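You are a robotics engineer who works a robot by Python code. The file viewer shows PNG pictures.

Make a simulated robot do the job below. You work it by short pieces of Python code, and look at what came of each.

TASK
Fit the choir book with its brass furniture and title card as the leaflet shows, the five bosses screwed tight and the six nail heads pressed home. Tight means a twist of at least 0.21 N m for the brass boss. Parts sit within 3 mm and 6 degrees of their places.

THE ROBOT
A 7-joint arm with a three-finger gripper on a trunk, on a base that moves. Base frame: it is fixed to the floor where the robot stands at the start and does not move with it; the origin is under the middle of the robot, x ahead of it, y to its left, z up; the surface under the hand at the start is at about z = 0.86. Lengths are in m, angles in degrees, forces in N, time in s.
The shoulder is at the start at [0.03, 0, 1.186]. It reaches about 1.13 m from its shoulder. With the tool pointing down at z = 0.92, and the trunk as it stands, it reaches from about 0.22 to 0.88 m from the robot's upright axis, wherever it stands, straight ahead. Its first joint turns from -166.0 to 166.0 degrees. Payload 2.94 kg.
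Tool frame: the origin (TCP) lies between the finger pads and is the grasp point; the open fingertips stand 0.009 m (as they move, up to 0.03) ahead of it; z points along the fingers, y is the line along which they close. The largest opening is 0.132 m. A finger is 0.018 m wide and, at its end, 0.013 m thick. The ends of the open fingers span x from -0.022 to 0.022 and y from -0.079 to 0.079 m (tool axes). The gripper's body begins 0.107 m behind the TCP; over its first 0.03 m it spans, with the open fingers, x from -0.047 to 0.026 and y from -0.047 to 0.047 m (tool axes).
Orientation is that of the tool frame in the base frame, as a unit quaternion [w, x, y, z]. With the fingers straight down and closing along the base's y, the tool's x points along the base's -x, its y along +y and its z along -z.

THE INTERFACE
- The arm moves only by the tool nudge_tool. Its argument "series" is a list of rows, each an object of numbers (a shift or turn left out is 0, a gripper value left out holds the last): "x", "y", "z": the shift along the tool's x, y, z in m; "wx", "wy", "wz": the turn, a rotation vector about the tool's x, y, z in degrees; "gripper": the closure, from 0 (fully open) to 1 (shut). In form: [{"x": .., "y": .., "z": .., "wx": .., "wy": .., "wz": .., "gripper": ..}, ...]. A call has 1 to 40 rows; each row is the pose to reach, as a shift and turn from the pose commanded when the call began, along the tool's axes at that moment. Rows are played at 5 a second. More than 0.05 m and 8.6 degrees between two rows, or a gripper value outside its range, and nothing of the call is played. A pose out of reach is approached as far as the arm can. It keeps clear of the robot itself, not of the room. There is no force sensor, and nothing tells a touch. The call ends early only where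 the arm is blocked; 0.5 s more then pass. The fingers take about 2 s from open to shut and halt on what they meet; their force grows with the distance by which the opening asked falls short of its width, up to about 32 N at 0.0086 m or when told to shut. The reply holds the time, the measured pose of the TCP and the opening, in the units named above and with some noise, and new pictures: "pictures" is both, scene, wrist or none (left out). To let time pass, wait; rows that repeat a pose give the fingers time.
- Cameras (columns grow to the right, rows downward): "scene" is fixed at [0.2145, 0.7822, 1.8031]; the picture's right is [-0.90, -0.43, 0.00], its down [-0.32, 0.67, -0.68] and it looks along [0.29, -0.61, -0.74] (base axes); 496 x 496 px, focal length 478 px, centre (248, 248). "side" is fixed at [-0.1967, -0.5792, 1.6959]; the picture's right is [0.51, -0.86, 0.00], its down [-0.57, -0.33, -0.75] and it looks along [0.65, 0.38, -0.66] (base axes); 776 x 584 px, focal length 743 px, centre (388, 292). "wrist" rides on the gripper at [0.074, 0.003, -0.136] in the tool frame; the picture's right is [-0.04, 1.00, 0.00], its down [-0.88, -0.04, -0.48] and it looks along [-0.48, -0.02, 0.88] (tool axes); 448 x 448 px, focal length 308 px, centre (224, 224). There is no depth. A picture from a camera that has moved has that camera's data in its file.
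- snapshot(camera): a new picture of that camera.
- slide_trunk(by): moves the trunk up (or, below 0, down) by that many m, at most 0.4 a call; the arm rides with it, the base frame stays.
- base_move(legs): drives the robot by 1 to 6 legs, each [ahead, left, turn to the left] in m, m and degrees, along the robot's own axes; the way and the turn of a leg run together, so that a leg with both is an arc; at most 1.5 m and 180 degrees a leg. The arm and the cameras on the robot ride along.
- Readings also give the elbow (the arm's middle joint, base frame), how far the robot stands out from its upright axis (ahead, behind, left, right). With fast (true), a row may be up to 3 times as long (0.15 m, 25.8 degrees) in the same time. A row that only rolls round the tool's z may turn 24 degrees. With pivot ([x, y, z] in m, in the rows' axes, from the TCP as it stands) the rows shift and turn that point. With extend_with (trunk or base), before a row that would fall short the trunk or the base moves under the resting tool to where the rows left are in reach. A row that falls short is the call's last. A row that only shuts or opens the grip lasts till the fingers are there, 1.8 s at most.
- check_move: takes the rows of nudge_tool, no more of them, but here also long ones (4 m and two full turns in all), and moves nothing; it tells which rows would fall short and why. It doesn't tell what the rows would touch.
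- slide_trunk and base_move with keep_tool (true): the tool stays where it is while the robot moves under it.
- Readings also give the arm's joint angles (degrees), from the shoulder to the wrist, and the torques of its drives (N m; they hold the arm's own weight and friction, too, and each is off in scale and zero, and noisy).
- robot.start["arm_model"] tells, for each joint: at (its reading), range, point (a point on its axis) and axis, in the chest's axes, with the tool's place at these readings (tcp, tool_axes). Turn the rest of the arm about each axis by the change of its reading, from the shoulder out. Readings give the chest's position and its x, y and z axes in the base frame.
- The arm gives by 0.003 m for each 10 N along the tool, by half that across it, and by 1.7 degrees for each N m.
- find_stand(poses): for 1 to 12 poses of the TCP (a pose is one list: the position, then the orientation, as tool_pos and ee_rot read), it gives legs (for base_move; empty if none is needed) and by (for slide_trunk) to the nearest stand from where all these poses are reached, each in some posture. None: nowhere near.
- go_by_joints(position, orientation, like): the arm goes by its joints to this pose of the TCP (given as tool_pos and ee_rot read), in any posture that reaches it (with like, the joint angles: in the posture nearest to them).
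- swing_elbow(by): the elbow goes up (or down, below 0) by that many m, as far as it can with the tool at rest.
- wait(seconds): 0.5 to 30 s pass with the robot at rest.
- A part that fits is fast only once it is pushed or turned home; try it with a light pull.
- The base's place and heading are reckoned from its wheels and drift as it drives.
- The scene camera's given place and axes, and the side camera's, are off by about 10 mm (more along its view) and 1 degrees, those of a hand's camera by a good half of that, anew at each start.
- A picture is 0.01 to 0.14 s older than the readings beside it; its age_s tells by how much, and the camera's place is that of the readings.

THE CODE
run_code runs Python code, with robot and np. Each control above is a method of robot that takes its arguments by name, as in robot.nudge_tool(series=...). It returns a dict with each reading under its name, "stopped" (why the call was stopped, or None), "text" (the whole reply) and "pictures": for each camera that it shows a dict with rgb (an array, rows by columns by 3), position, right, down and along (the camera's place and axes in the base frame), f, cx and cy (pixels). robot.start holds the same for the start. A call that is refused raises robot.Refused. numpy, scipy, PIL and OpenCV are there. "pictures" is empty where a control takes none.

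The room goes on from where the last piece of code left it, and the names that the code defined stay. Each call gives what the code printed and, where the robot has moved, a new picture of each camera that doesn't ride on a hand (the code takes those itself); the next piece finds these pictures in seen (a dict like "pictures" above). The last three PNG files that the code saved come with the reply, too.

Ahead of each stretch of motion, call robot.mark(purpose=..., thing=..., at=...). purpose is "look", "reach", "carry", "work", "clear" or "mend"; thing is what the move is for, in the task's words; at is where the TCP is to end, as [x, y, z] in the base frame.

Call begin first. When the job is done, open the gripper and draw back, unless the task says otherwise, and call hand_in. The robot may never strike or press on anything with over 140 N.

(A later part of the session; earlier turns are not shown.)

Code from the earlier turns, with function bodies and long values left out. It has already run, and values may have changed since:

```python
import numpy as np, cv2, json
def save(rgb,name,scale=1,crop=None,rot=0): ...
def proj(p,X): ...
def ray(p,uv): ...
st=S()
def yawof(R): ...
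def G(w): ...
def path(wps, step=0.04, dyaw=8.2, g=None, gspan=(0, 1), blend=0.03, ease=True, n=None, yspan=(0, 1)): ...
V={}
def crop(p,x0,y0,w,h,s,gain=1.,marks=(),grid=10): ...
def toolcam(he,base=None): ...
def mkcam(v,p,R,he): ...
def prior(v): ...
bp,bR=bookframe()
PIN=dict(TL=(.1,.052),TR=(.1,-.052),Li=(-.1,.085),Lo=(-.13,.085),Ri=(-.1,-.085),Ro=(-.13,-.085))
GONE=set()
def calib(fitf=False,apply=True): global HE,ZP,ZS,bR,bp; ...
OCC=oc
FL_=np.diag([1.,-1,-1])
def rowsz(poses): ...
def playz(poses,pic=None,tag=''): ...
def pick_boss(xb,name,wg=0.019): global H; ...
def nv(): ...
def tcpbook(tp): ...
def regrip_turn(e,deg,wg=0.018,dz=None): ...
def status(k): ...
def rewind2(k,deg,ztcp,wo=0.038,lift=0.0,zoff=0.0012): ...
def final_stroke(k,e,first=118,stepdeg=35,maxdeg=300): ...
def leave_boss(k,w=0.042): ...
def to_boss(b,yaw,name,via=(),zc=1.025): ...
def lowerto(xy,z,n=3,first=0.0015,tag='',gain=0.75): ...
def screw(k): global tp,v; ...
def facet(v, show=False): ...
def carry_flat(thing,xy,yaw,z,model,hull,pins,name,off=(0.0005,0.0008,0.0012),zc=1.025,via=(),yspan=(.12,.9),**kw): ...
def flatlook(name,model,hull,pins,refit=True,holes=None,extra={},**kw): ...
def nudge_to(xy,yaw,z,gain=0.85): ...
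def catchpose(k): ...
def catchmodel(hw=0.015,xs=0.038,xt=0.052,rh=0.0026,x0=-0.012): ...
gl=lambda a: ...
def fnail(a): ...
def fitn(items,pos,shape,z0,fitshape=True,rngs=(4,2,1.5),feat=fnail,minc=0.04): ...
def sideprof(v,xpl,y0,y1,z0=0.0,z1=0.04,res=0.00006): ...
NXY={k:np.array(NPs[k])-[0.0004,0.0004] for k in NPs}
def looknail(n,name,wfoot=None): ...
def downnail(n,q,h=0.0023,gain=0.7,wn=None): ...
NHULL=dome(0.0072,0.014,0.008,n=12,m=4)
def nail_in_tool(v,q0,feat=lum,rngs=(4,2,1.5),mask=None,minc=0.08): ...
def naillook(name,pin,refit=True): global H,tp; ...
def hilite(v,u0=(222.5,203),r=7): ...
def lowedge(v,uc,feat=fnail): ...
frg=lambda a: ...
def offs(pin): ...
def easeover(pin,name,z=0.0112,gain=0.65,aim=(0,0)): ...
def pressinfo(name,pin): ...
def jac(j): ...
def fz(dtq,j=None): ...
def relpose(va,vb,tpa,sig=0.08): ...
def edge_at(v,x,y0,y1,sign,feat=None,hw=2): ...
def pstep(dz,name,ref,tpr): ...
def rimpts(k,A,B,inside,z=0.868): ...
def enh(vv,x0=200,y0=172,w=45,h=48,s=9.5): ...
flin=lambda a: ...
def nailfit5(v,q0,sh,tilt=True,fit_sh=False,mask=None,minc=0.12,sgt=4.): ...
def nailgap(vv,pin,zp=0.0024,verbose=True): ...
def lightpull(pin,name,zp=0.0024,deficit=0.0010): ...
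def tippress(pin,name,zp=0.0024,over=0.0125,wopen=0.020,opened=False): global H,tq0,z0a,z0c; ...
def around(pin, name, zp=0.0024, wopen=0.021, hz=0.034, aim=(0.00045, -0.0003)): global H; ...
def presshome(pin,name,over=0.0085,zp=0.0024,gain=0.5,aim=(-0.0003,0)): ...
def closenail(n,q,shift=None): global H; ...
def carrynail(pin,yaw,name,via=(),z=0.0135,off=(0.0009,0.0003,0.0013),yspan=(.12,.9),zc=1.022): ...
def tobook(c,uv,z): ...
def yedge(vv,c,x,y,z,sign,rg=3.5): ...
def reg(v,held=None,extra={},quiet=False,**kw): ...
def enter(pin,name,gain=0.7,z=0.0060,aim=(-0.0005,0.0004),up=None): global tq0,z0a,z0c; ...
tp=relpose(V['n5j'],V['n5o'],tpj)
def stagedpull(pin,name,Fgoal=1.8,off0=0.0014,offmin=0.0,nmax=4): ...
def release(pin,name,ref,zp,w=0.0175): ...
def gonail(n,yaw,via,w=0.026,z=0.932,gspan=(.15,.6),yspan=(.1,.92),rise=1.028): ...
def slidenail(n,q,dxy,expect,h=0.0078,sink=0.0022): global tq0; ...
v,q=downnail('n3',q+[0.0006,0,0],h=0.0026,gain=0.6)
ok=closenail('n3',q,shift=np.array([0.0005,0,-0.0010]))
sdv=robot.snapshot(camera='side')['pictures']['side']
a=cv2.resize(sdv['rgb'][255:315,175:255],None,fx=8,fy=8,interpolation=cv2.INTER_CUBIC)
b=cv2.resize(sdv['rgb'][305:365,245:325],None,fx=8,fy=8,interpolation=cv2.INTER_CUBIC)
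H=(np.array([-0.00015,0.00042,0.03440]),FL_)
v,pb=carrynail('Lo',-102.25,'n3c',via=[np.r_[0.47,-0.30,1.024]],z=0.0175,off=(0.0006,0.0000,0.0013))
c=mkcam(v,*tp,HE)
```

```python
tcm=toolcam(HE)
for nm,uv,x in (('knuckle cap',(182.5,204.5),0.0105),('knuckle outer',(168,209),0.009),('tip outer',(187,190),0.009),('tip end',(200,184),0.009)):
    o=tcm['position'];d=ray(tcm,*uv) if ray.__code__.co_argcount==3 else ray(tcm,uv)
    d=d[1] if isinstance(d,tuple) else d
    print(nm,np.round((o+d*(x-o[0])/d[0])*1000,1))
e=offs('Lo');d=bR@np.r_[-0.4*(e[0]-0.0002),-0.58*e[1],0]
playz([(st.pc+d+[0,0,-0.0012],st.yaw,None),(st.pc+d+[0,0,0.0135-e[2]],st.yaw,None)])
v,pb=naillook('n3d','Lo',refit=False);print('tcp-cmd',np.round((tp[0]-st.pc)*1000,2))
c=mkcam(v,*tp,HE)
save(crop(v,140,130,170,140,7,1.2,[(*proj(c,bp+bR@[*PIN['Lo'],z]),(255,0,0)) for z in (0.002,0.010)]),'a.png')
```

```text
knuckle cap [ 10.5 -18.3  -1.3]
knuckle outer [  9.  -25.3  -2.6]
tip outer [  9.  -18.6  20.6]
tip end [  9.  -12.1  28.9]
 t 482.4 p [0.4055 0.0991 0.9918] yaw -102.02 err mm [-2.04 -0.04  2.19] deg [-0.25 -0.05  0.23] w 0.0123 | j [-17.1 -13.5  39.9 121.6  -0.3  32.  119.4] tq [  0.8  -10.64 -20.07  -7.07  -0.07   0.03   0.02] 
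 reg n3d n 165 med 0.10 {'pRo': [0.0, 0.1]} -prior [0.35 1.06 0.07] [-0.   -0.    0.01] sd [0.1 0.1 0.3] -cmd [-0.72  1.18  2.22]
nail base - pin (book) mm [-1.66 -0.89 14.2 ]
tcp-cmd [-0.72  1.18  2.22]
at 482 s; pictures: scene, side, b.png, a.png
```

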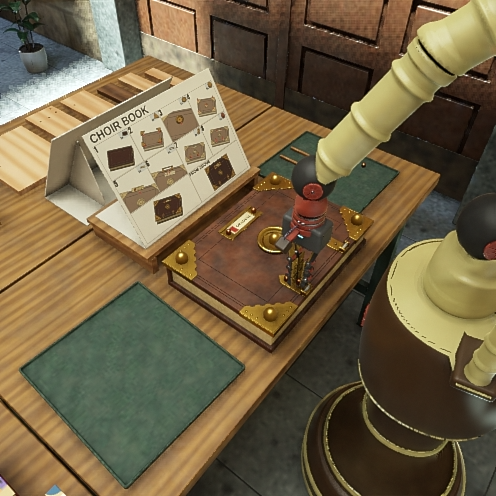

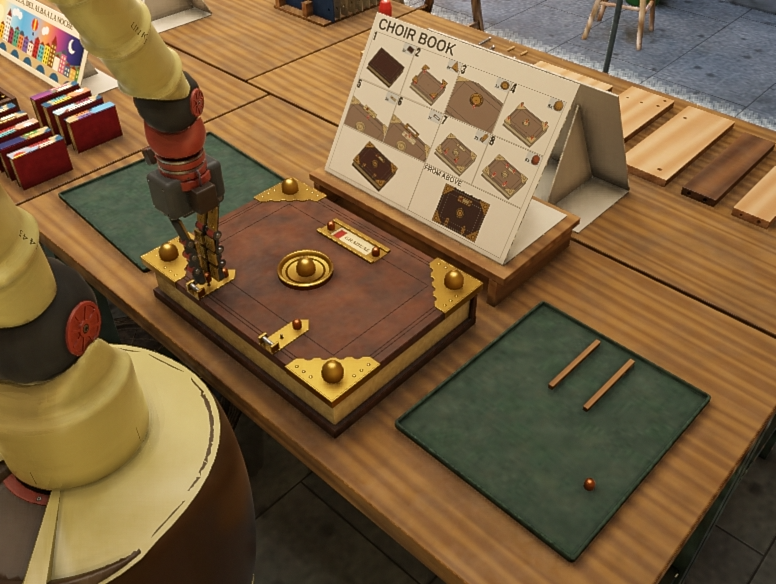

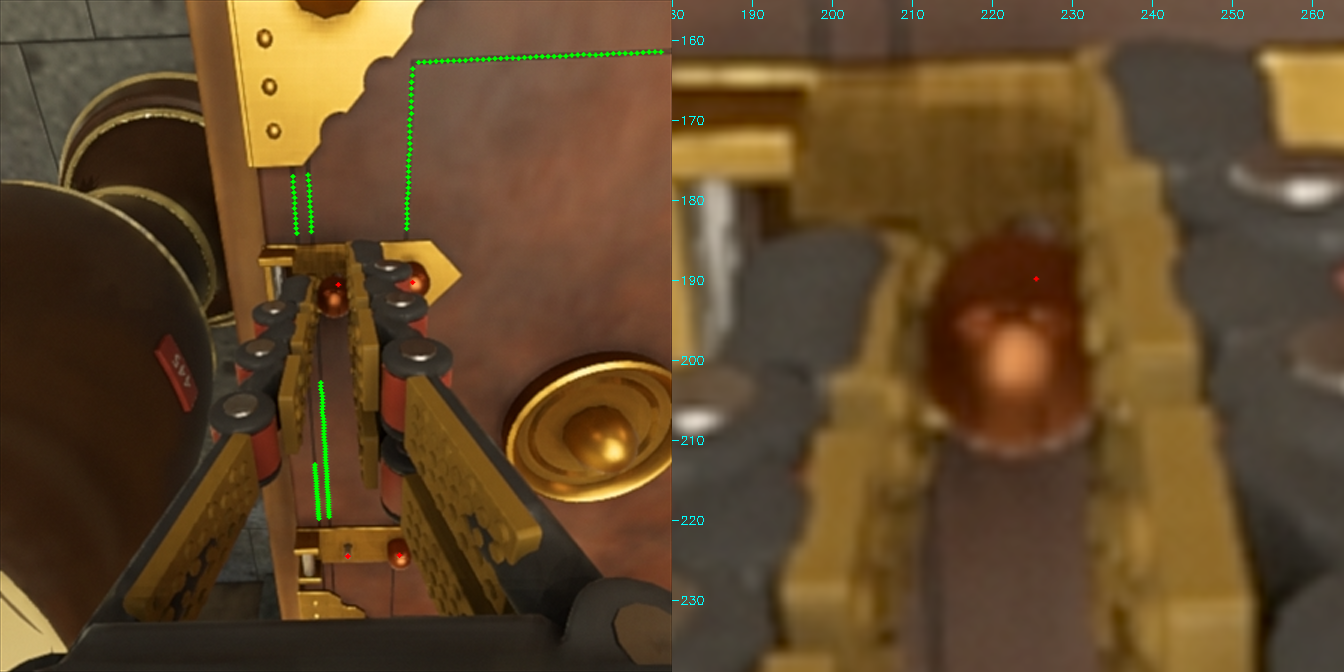

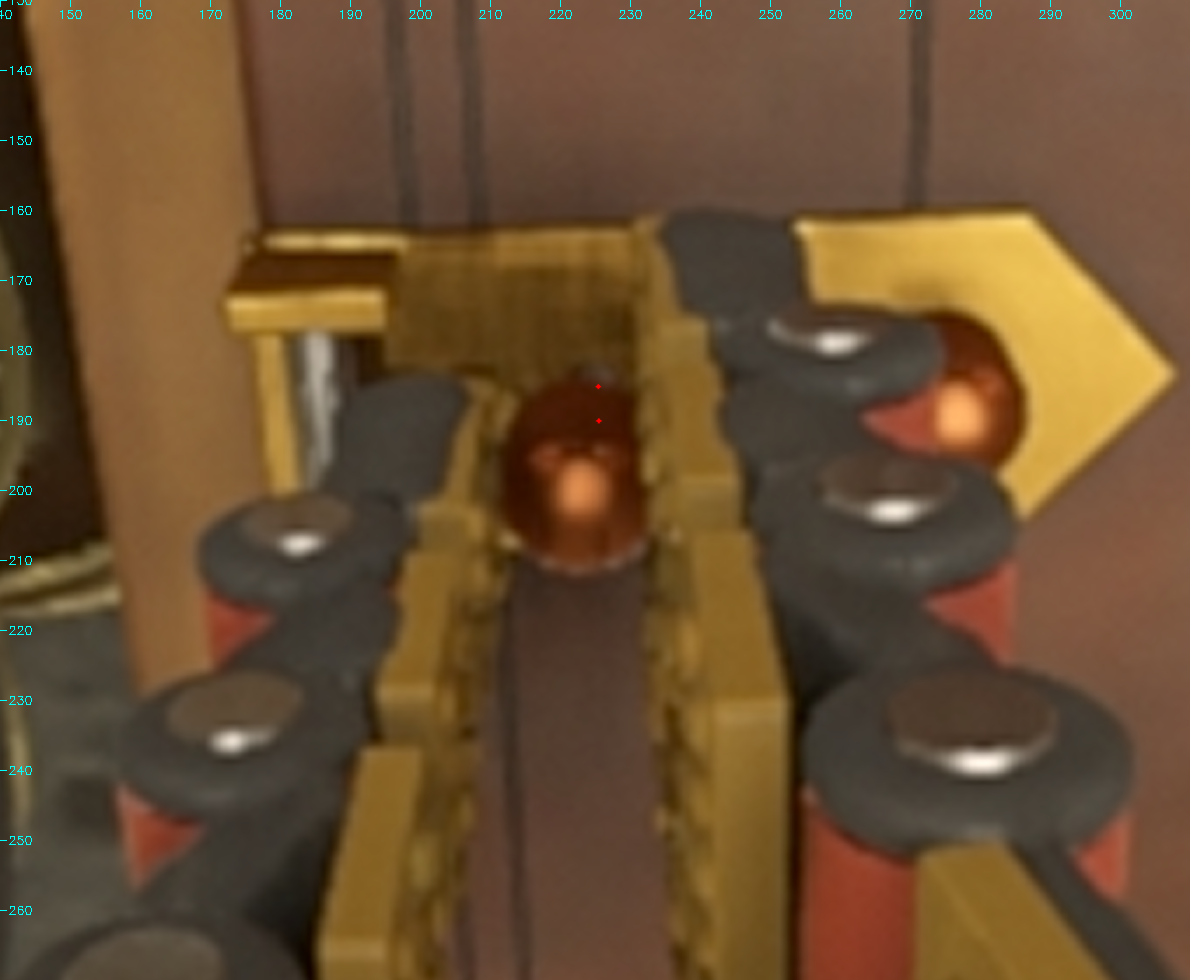

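```python
def closeup(v,pin):
    c=mkcam(v,*tp,HE);print('tcp-cmd book',np.round(bR.T@(tp[0]-st.pc)*1000,2))
    save(crop(v,140,130,170,140,7,1.2,[(*proj(c,bp+bR@[*PIN[pin],z]),(255,0,0)) for z in (0.002,0.010)]),'a.png')
tq0=st.tq.copy()
v,pb=easeover('Lo','n3e',z=0.0122,gain=0.55);closeup(v,'Lo');print(np.round(fz(st.tq-tq0),1))
```

```text
d [ 0.99  0.28 -2.01]
 t 483.0 p [0.4081 0.1011 0.9894] yaw -102.02 err mm [-0.43  1.68  1.8 ] deg [-0.32  0.03  0.23] w 0.0123 | j [-17.2 -13.1  40.  121.3  -0.4  31.9 119.5] tq [  1.27 -11.09 -20.34  -6.9    0.05  -0.03  -0.09] 
 reg n3e n 166 med 0.10 {} -prior [-0.6   0.45  0.1 ] [ 0.02  0.01 -0.  ] sd [0.1  0.1  0.41] -cmd [-0.56  1.99  2.15]
nail base - pin (book) mm [-0.79  0.4  12.13]
tcp-cmd book [-0.97  1.82  2.15]
[-0.3  0.5  0.6]
at 483 s; pictures: scene, side, b.png, a.png
```

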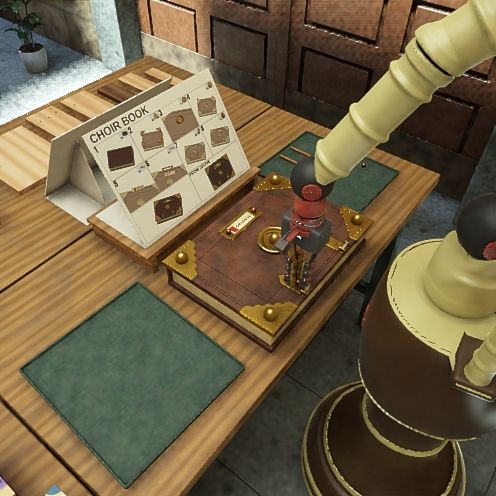

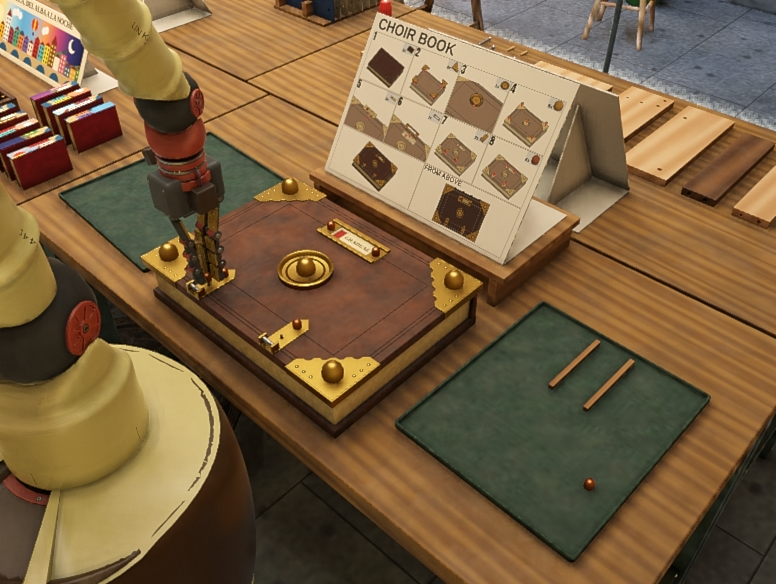

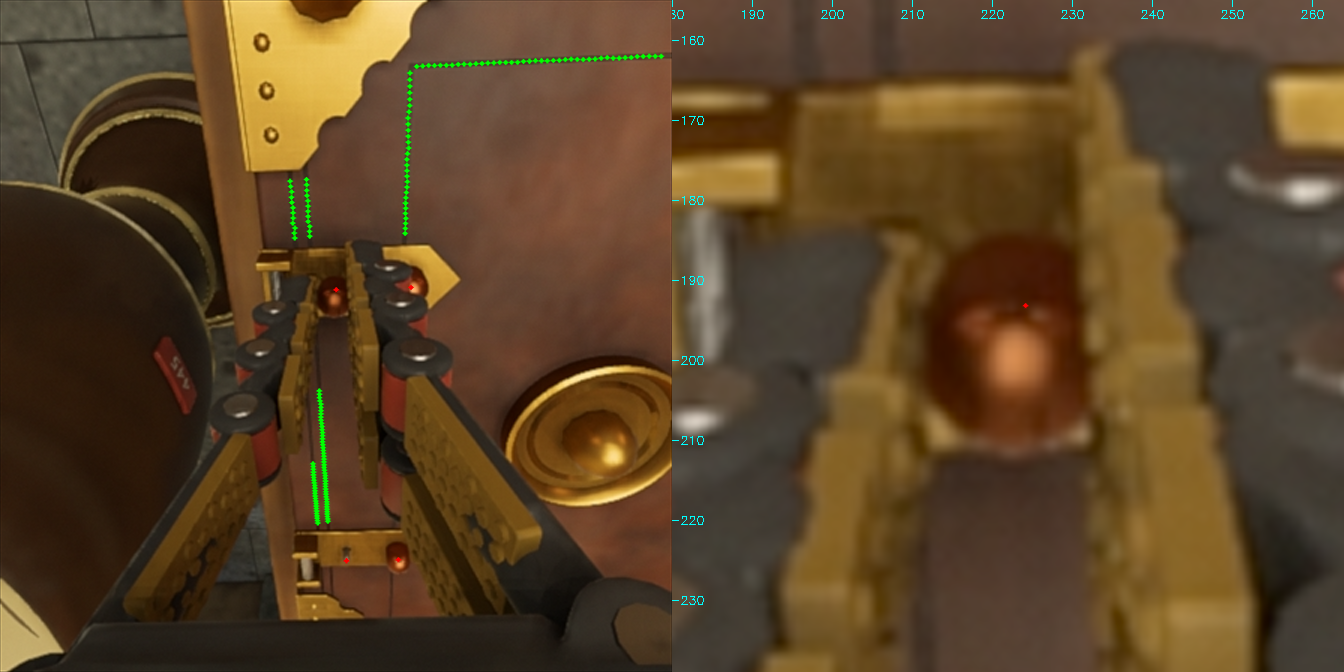

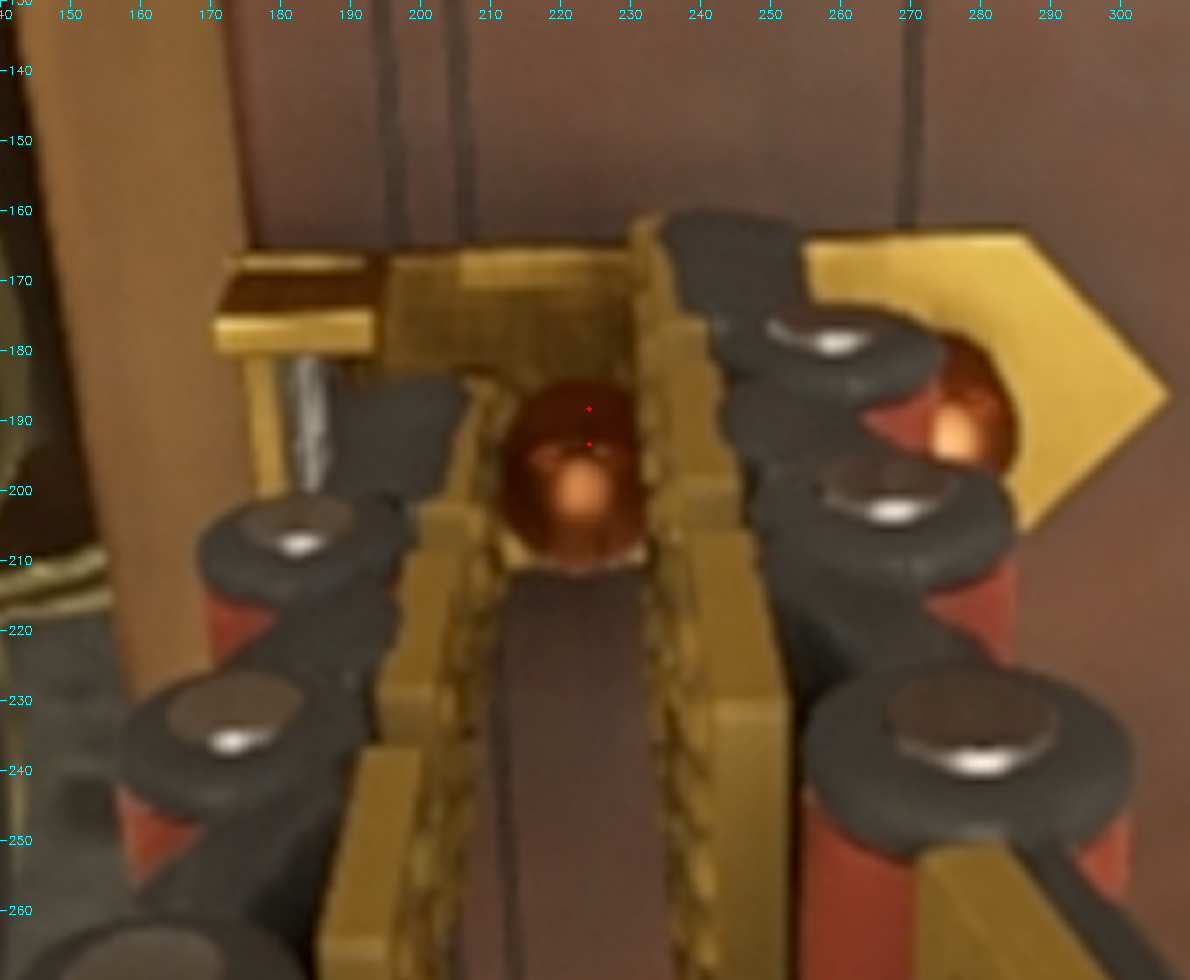

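```python
pb,F=enter('Lo','n3f',gain=0.8,z=0.0062,aim=(0.0,0.0003));closeup(V['n3f'],'Lo')
```

```text
t 483.9 p [0.4082 0.1009 0.9822] yaw -102.02 err mm [-0.94  1.7   0.53] deg [-0.16  0.02  0.23] w 0.0123 | j [-16.9 -12.6  40.6 121.2  -0.2  30.8 119.1] tq [  2.15 -10.98 -19.94  -6.41  -0.2    0.22   0.02] 
 reg n3f n 164 med 0.10 {} -prior [-0.21 -0.23  0.16] [ 0.01  0.   -0.02] sd [0.09 0.09 0.42] -cmd [-0.59  1.32  1.23]
nail base - pin (book) mm [-0.06 -0.29  5.28]
F [-0.3 -1.9  0. ] hl [222.905 199.793]
tcp-cmd book [-0.86  1.16  1.23]
at 484 s; pictures: scene, side, b.png, a.png
```

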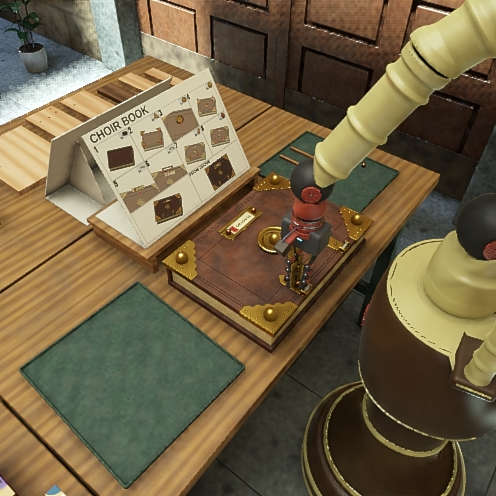

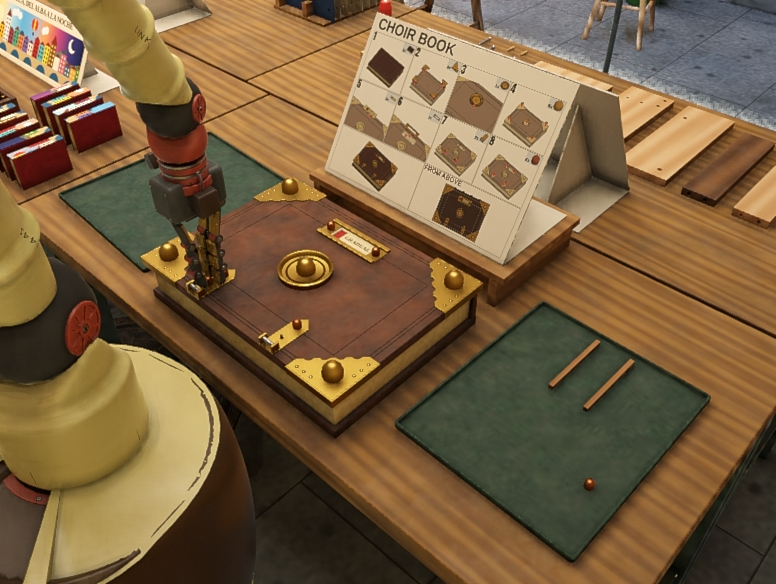

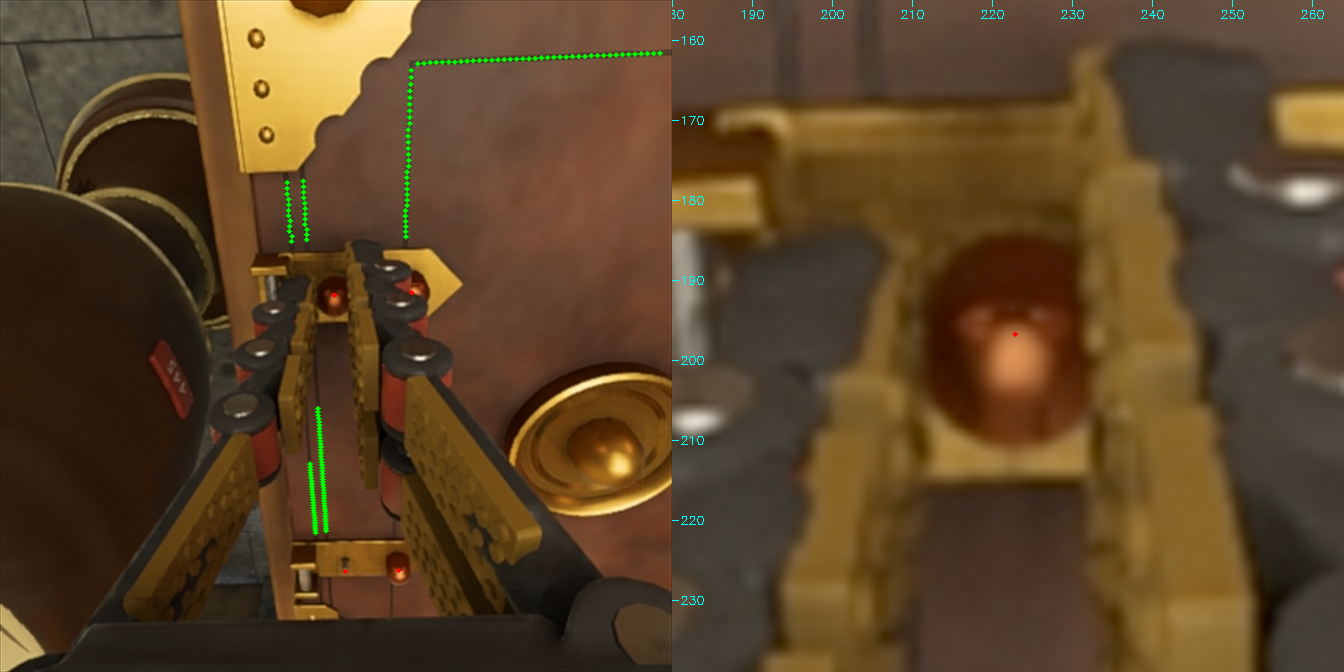

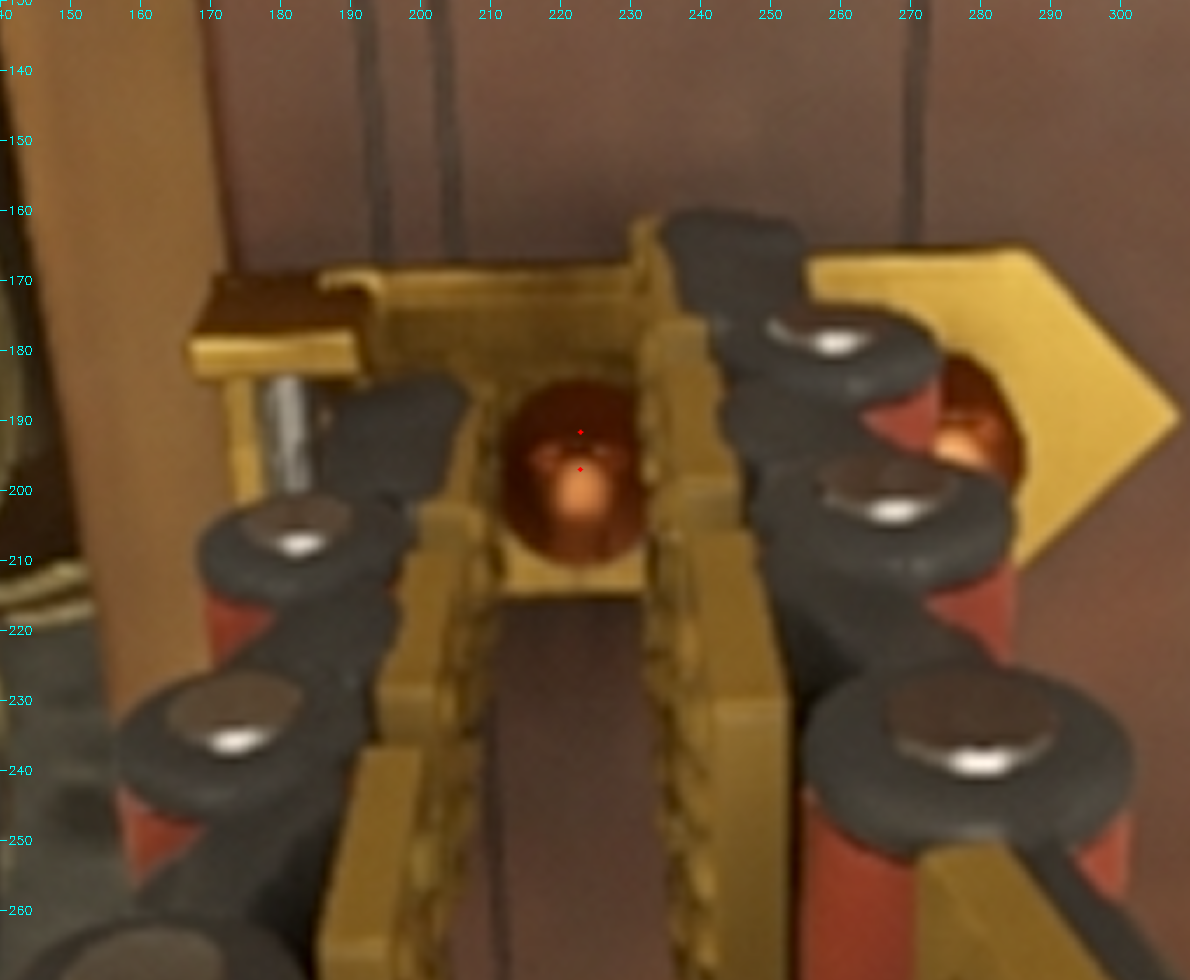

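```python
pb,F=presshome('Lo','n3g',over=0.0072,zp=0.0024,aim=(0.0,0.0));closeup(V['n3g'],'Lo')
```

```text
t 484.7 p [0.4072 0.1018 0.9811] yaw -101.93 err mm [-1.99  2.46  9.51] deg [-0.09 -0.07  0.32] w 0.0123 | j [-17.  -12.1  40.9 120.8  -0.2  30.2 119.1] tq [  2.84  -5.46 -12.05  -4.42  -0.19  -0.47  -0.13] 
 reg n3g n 165 med 0.11 {} -prior [0.64 0.39 0.13] [ 0.01 -0.01 -0.03] sd [0.09 0.09 0.41] -cmd [-0.56  1.7   8.96]
nail base - pin (book) mm [0.   0.31 2.93]
lag mm 7.73 -> 25.8 N hl [222.9858 199.7513] low 211.05132888589745 dtq [ 1.13  5.58  8.09  2.24 -0.12 -0.56 -0.1 ] w 0.0123
F [  3.2  -0.1 -20.4]
  n3g low 211.22 z if on axis 1.89 tcp-pin [-0.51  0.51 37.33]
tcp-cmd book [-0.92  1.54  8.96]
at 485 s; pictures: scene, side, b.png, a.png
```

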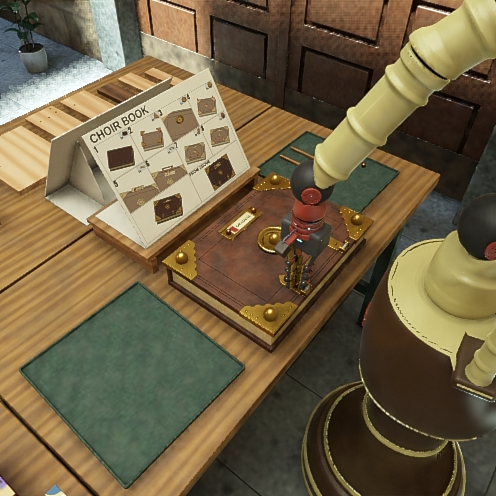

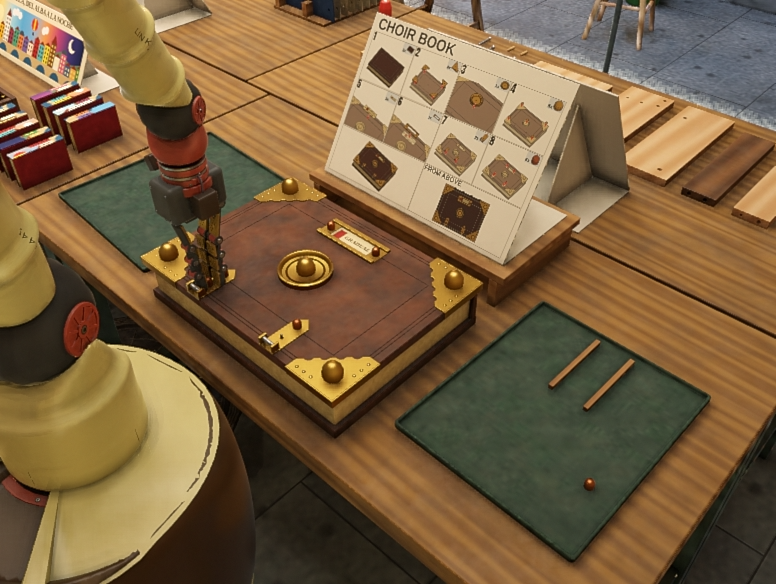

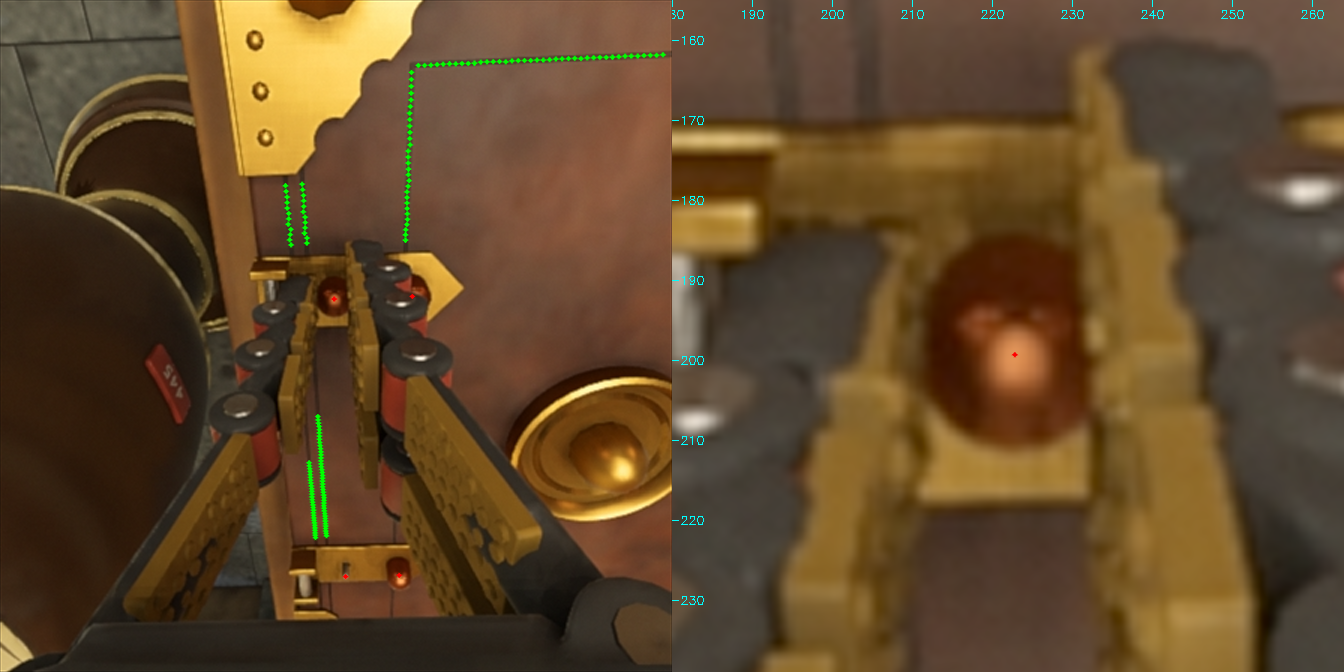

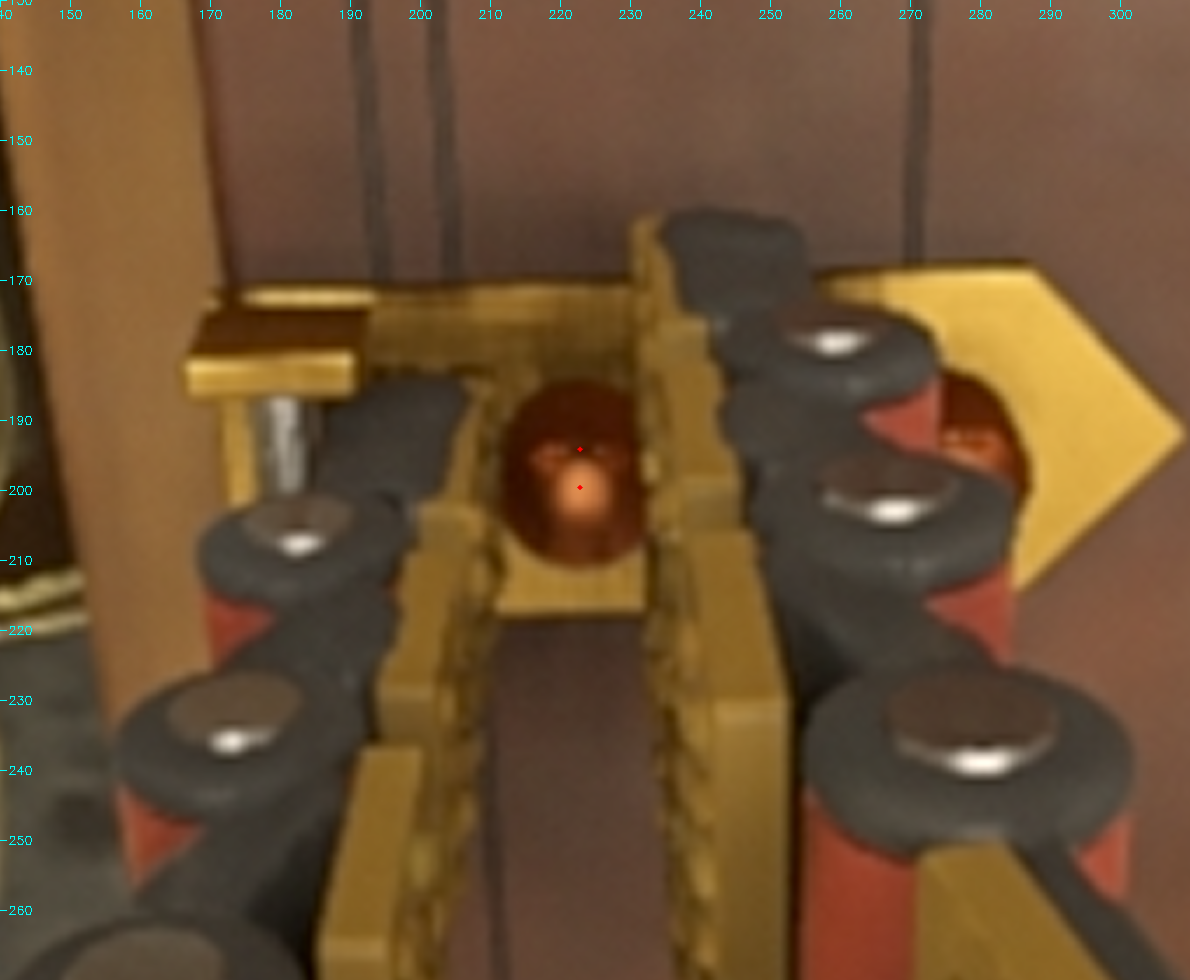

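```python
rise,F=stagedpull('Lo','n3h',off0=0.0011,offmin=0.0000)
print(rise,F)
```

```text
pull t 485.4 p [0.4073 0.1018 0.981 ] yaw -102.09 err mm [-1.89  2.46  1.55] deg [-0.14  0.18  0.16] w 0.0123 | j [-16.9 -12.4  40.8 121.1  -0.1  30.4 119. ] tq [  2.97 -11.73 -21.46  -6.82  -0.27   0.57  -0.13] 
 rel n3h_ n3h0 d book mm [-0.01  0.02 -0.14] deg [-0.01  0.04  0.  ] 42237
   rise -0.14 mm tcp-cmd 0.96 F [-1.  -1.8  4.5]
-0.00014143387503606775 [-0.9894 -1.8272  4.452 ]
at 485 s; pictures: scene, side
```

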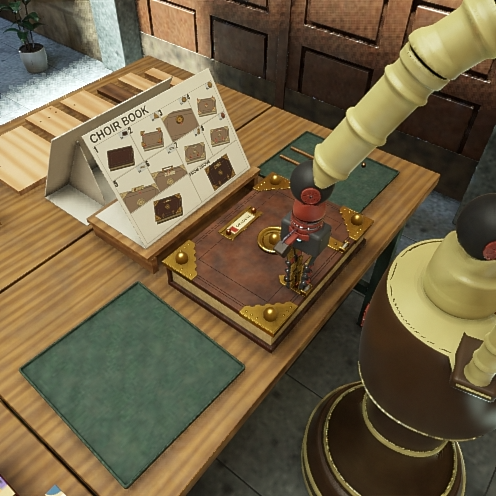

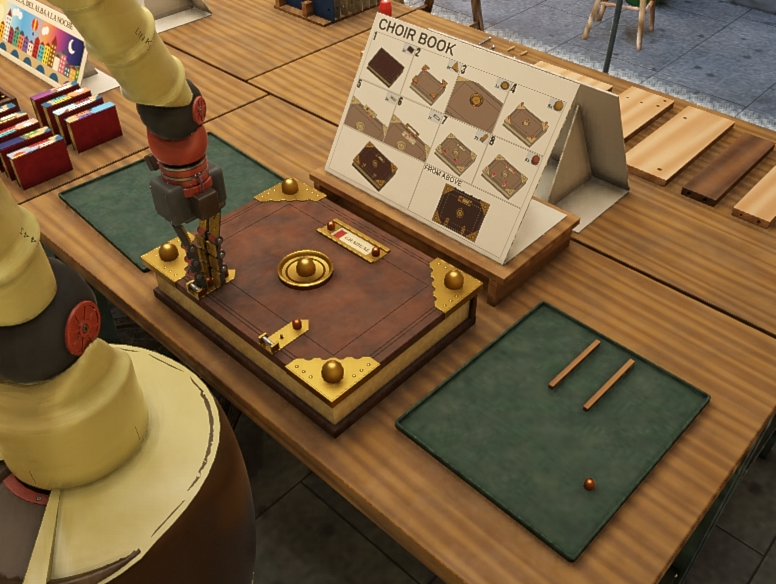

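```python
z=release('Lo','n3i','n3h0',0.0024,w=0.0161)
tp=reg(V['n3i'],NHULL@H[1].T+H[0]);print('tcp-cmd book',np.round(bR.T@(tp[0]-st.pc)*1000,2))
save(np.hstack([crop(V[k],160,155,100,75,7,1.3) for k in ('n3h0','n3i')]),'a.png')
```

```text
grip t 486.4 p [0.4086 0.0999 0.9817] yaw -102.09 err mm [-0.59  0.56  2.25] deg [-0.14  0.18  0.16] w 0.0162 | j [-17.  -12.5  40.7 121.2  -0.2  30.6 119.1] tq [ -0.14 -10.23 -20.11  -6.76   0.02   0.31   0.03] 
 rel n3h0 n3i d book mm [-0.   -1.1   1.73] deg [-0.02 -0.01 -0.02] 42034
  n3i low 208.54 z if on axis 2.03 tcp-pin [-0.39 -0.54 38.85]
F [-0.5  0.9 -0. ]
 reg n3i n 181 med 0.10 {} -prior [0.33 0.31 0.13] [ 0.01 -0.01 -0.02] sd [0.09 0.09 0.41] -cmd [-0.66  0.65  2.62]
tcp-cmd book [-0.79  0.5   2.62]
at 486 s; pictures: scene, side, a.png
```

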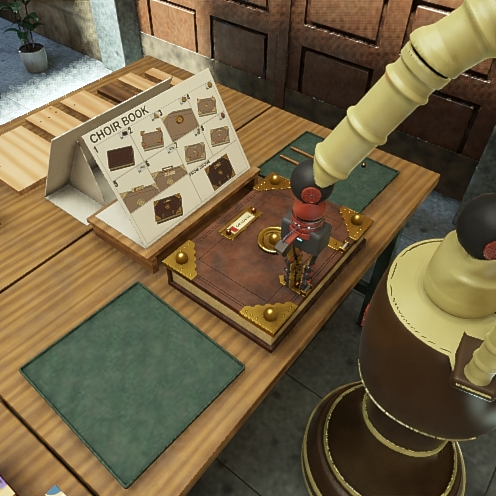

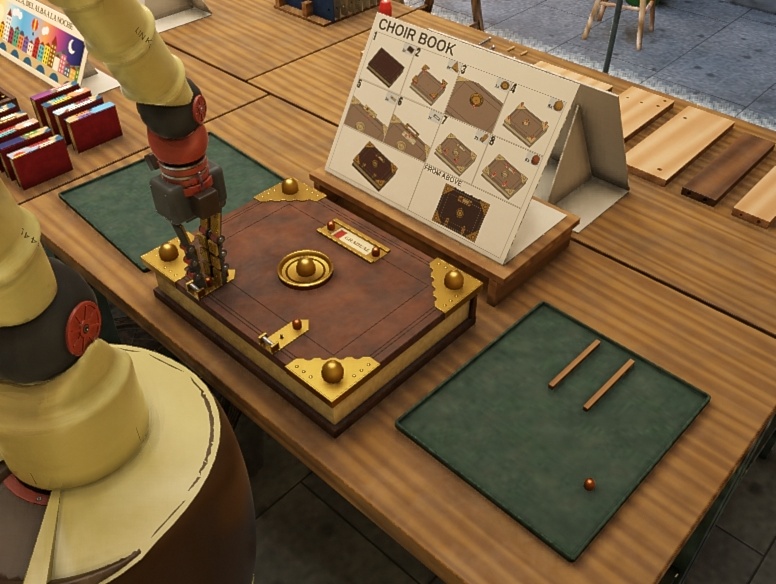

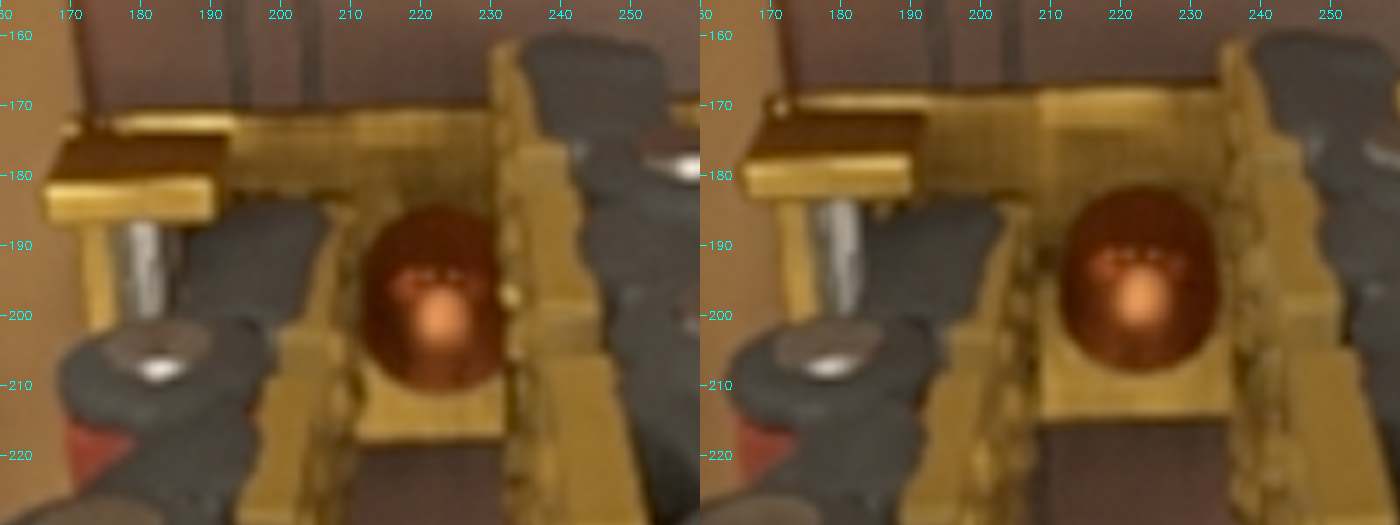

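```python
GONE.add('pLo'); OCC.append(NHULL+[*PIN['Lo'],0.002])
```

```text
at 486 s; pictures: none, as the robot has not moved
```

```python
def go2(pre,wps,yaw=None,g=None,step=0.045,gspan=(.15,.6),yspan=(.1,.9),blend=0.035,tag=''):
    pc=st.pc.copy();st.pc=np.array(pre[-1],float)
    try: dense,s=path(wps,blend=blend)
    finally: st.pc=pc
    L=s[-1];y0=st.yaw;y1=y0 if yaw is None else yaw;n=int(np.ceil(L/step))
    while True:
        w=np.ones(n);w[0]=.75;w[-1]=.5
        if n>=8: w[-2]=.8
        f=np.cumsum(w)/w.sum();fy=np.clip((f-yspan[0])/(yspan[1]-yspan[0]),0,1)
        if np.max(np.diff(np.r_[0,f]))*L<=step*1.001 and np.max(np.diff(np.r_[0,fy]))*abs(y1-y0)<=8.3: break
        n+=1
    poses=[(np.array(p,float),y0,None) for p in pre]
    for fi,fyi in zip(f,fy):
        p=np.array([np.interp(fi*L,s,dense[:,k]) for k in range(3)])
        poses.append((p,y0+(y1-y0)*fyi,None if g is None else st.g+(g-st.g)*float(np.clip((fi-gspan[0])/(gspan[1]-gspan[0]),0,1))))
    chk=robot.check_move(series=rowsz(poses))['text'];assert chk.startswith('every row'),chk
    return playz(poses,tag=tag)
xy=NXY['n4'];t=np.r_[xy-[0.0003,0.0008],0.932];o=st.pc+bR@[0.0005,0.0003,0]
robot.mark(purpose='reach',thing='nail head',at=[float(xy[0]),float(xy[1]),0.898])
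go2([o+[0,0,0.009],o+[0,0,0.028]],[np.r_[o[:2],1.03],np.r_[0.43,-0.32,1.024],np.r_[t[:2],0.975],t],g=G(0.026))
v,q=looknail('n4','n4a')
```

```text
t 491.4 p [ 0.4208 -0.522   0.9334] yaw -102.09 err mm [ 1.96 -0.37  1.4 ] deg [-0.16  0.02  0.16] w 0.0266 | j [56.8 25.4 31.4 80.3 -0.1 42.5 45.4] tq [  0.77 -24.65 -28.14  -8.75  -0.05   0.16   0.02] 
 nails n 36 med 0.25 shape [ 7.  13.7  7.8]
nail [ 0.4196 -0.522 ] in tool [-0.11 -2.47 70.02] tips above tray 37.4
at 491 s; pictures: scene, side, a.png
```

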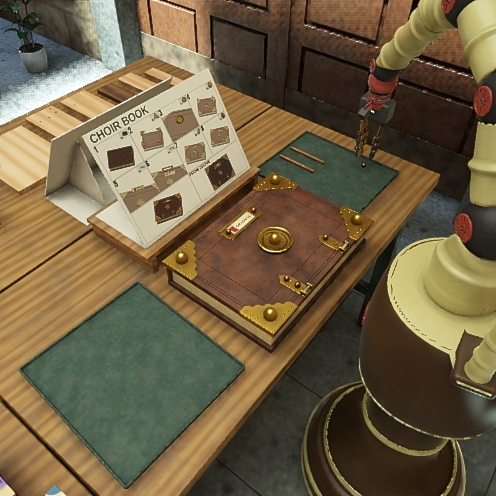

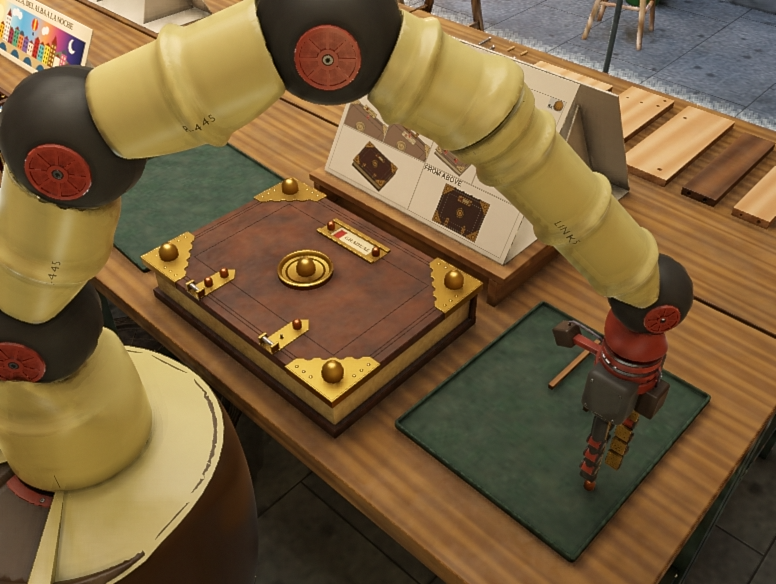

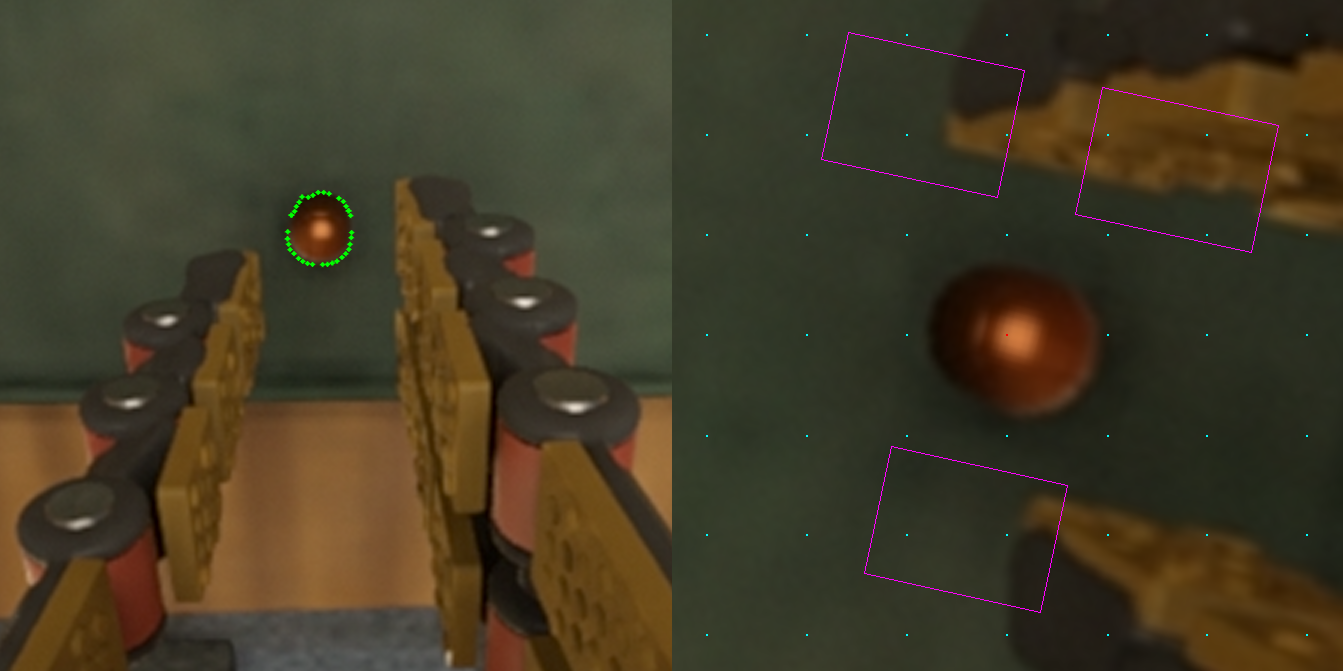

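```python
v,q=downnail('n4',q+[0.0005,0,0],h=0.0029,gain=0.65)
print(q)
```

```text
d [ -1.83   0.66 -35.39]
 t 492.5 p [ 0.4191 -0.5206  0.8987] yaw -102.09 err mm [2.09 0.38 2.09] deg [-0.16  0.02  0.16] w 0.0266 | j [57.  27.8 32.8 79.7 -0.1 39.3 45.3] tq [  0.39 -25.85 -27.58  -8.17  -0.05  -0.07  -0.01] 
 nails n 36 med 0.20 shape [ 7.  13.7  7.8]
nail [ 0.419  -0.5211] in tool [-0.11 -0.26 35.77] tips above tray 3.1
[-0.0001 -0.0003  0.0358]
at 493 s; pictures: scene, side, a.png
```

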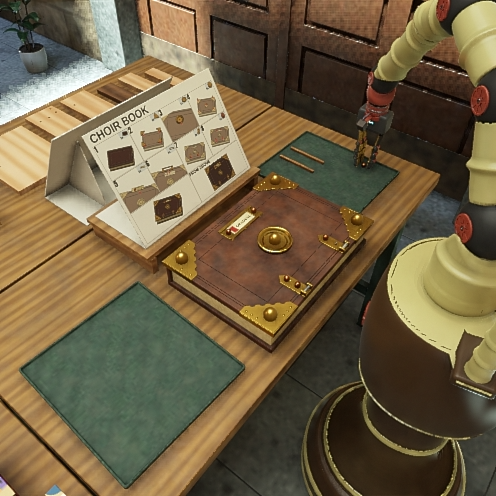

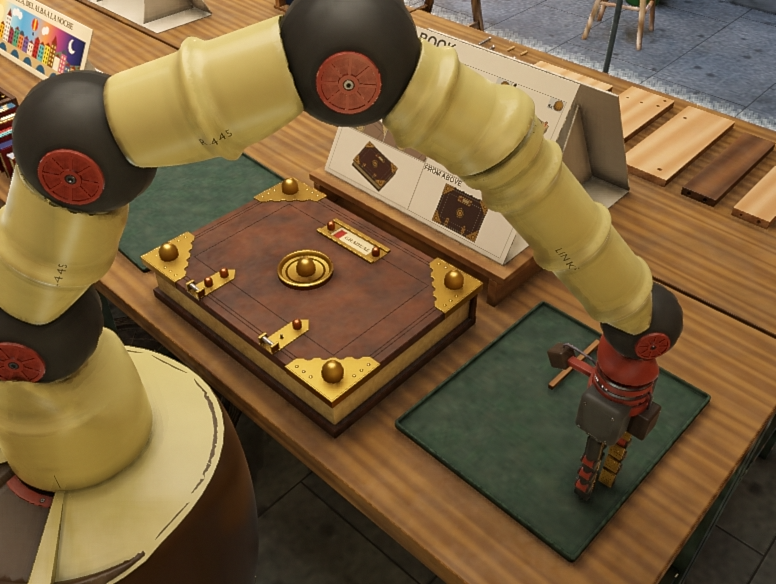

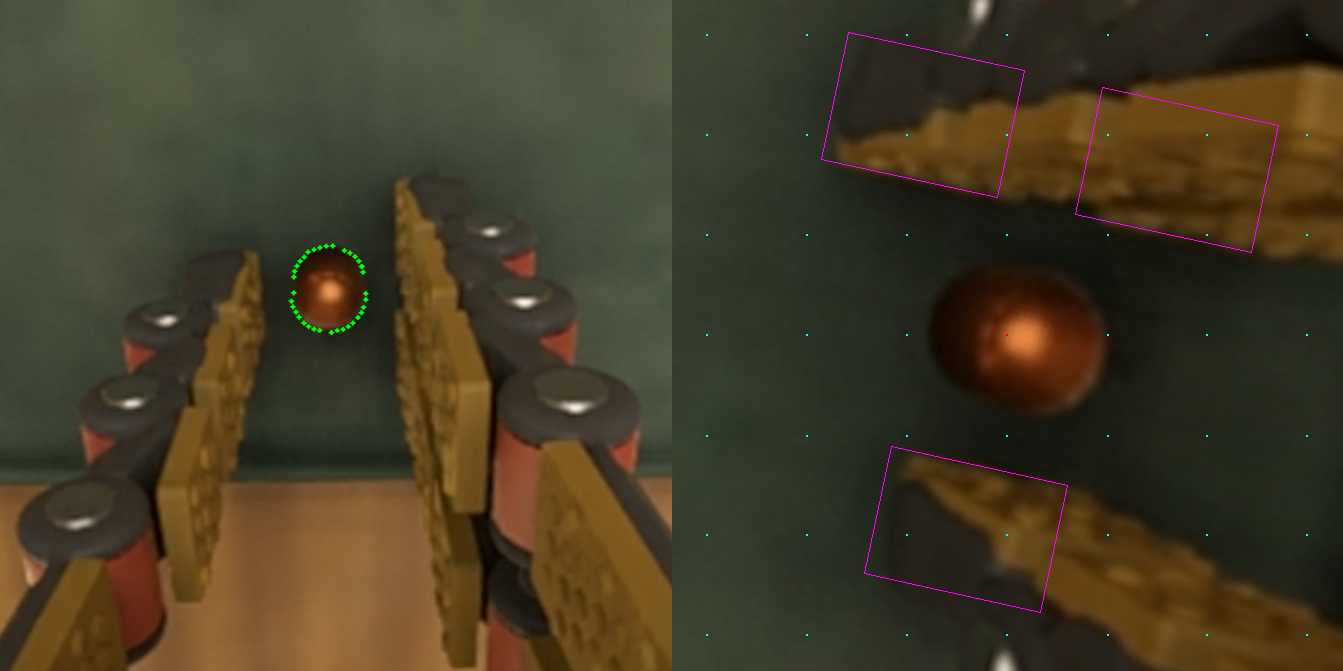

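```python
ok=closenail('n4',q,shift=np.array([0.0004,-0.0001,0.0008]))
print(ok)
```

```text
grip t 493.8 p [ 0.418  -0.5208  0.8967] yaw -102.09 err mm [ 1.   -0.24  0.89] deg [-0.16  0.02  0.16] w 0.0123 | j [57.1 27.9 32.8 79.7 -0.1 39.3 45.2] tq [  0.91 -25.76 -27.51  -8.04  -0.01   0.1   -0.03] 
low 210.74 212.69 z by low 34.19 by pose 34.29 H [-0.36  0.42 34.21] w 0.0123 F [-0.2  0.4  0.3]
True
at 494 s; pictures: scene, side, a.png
```

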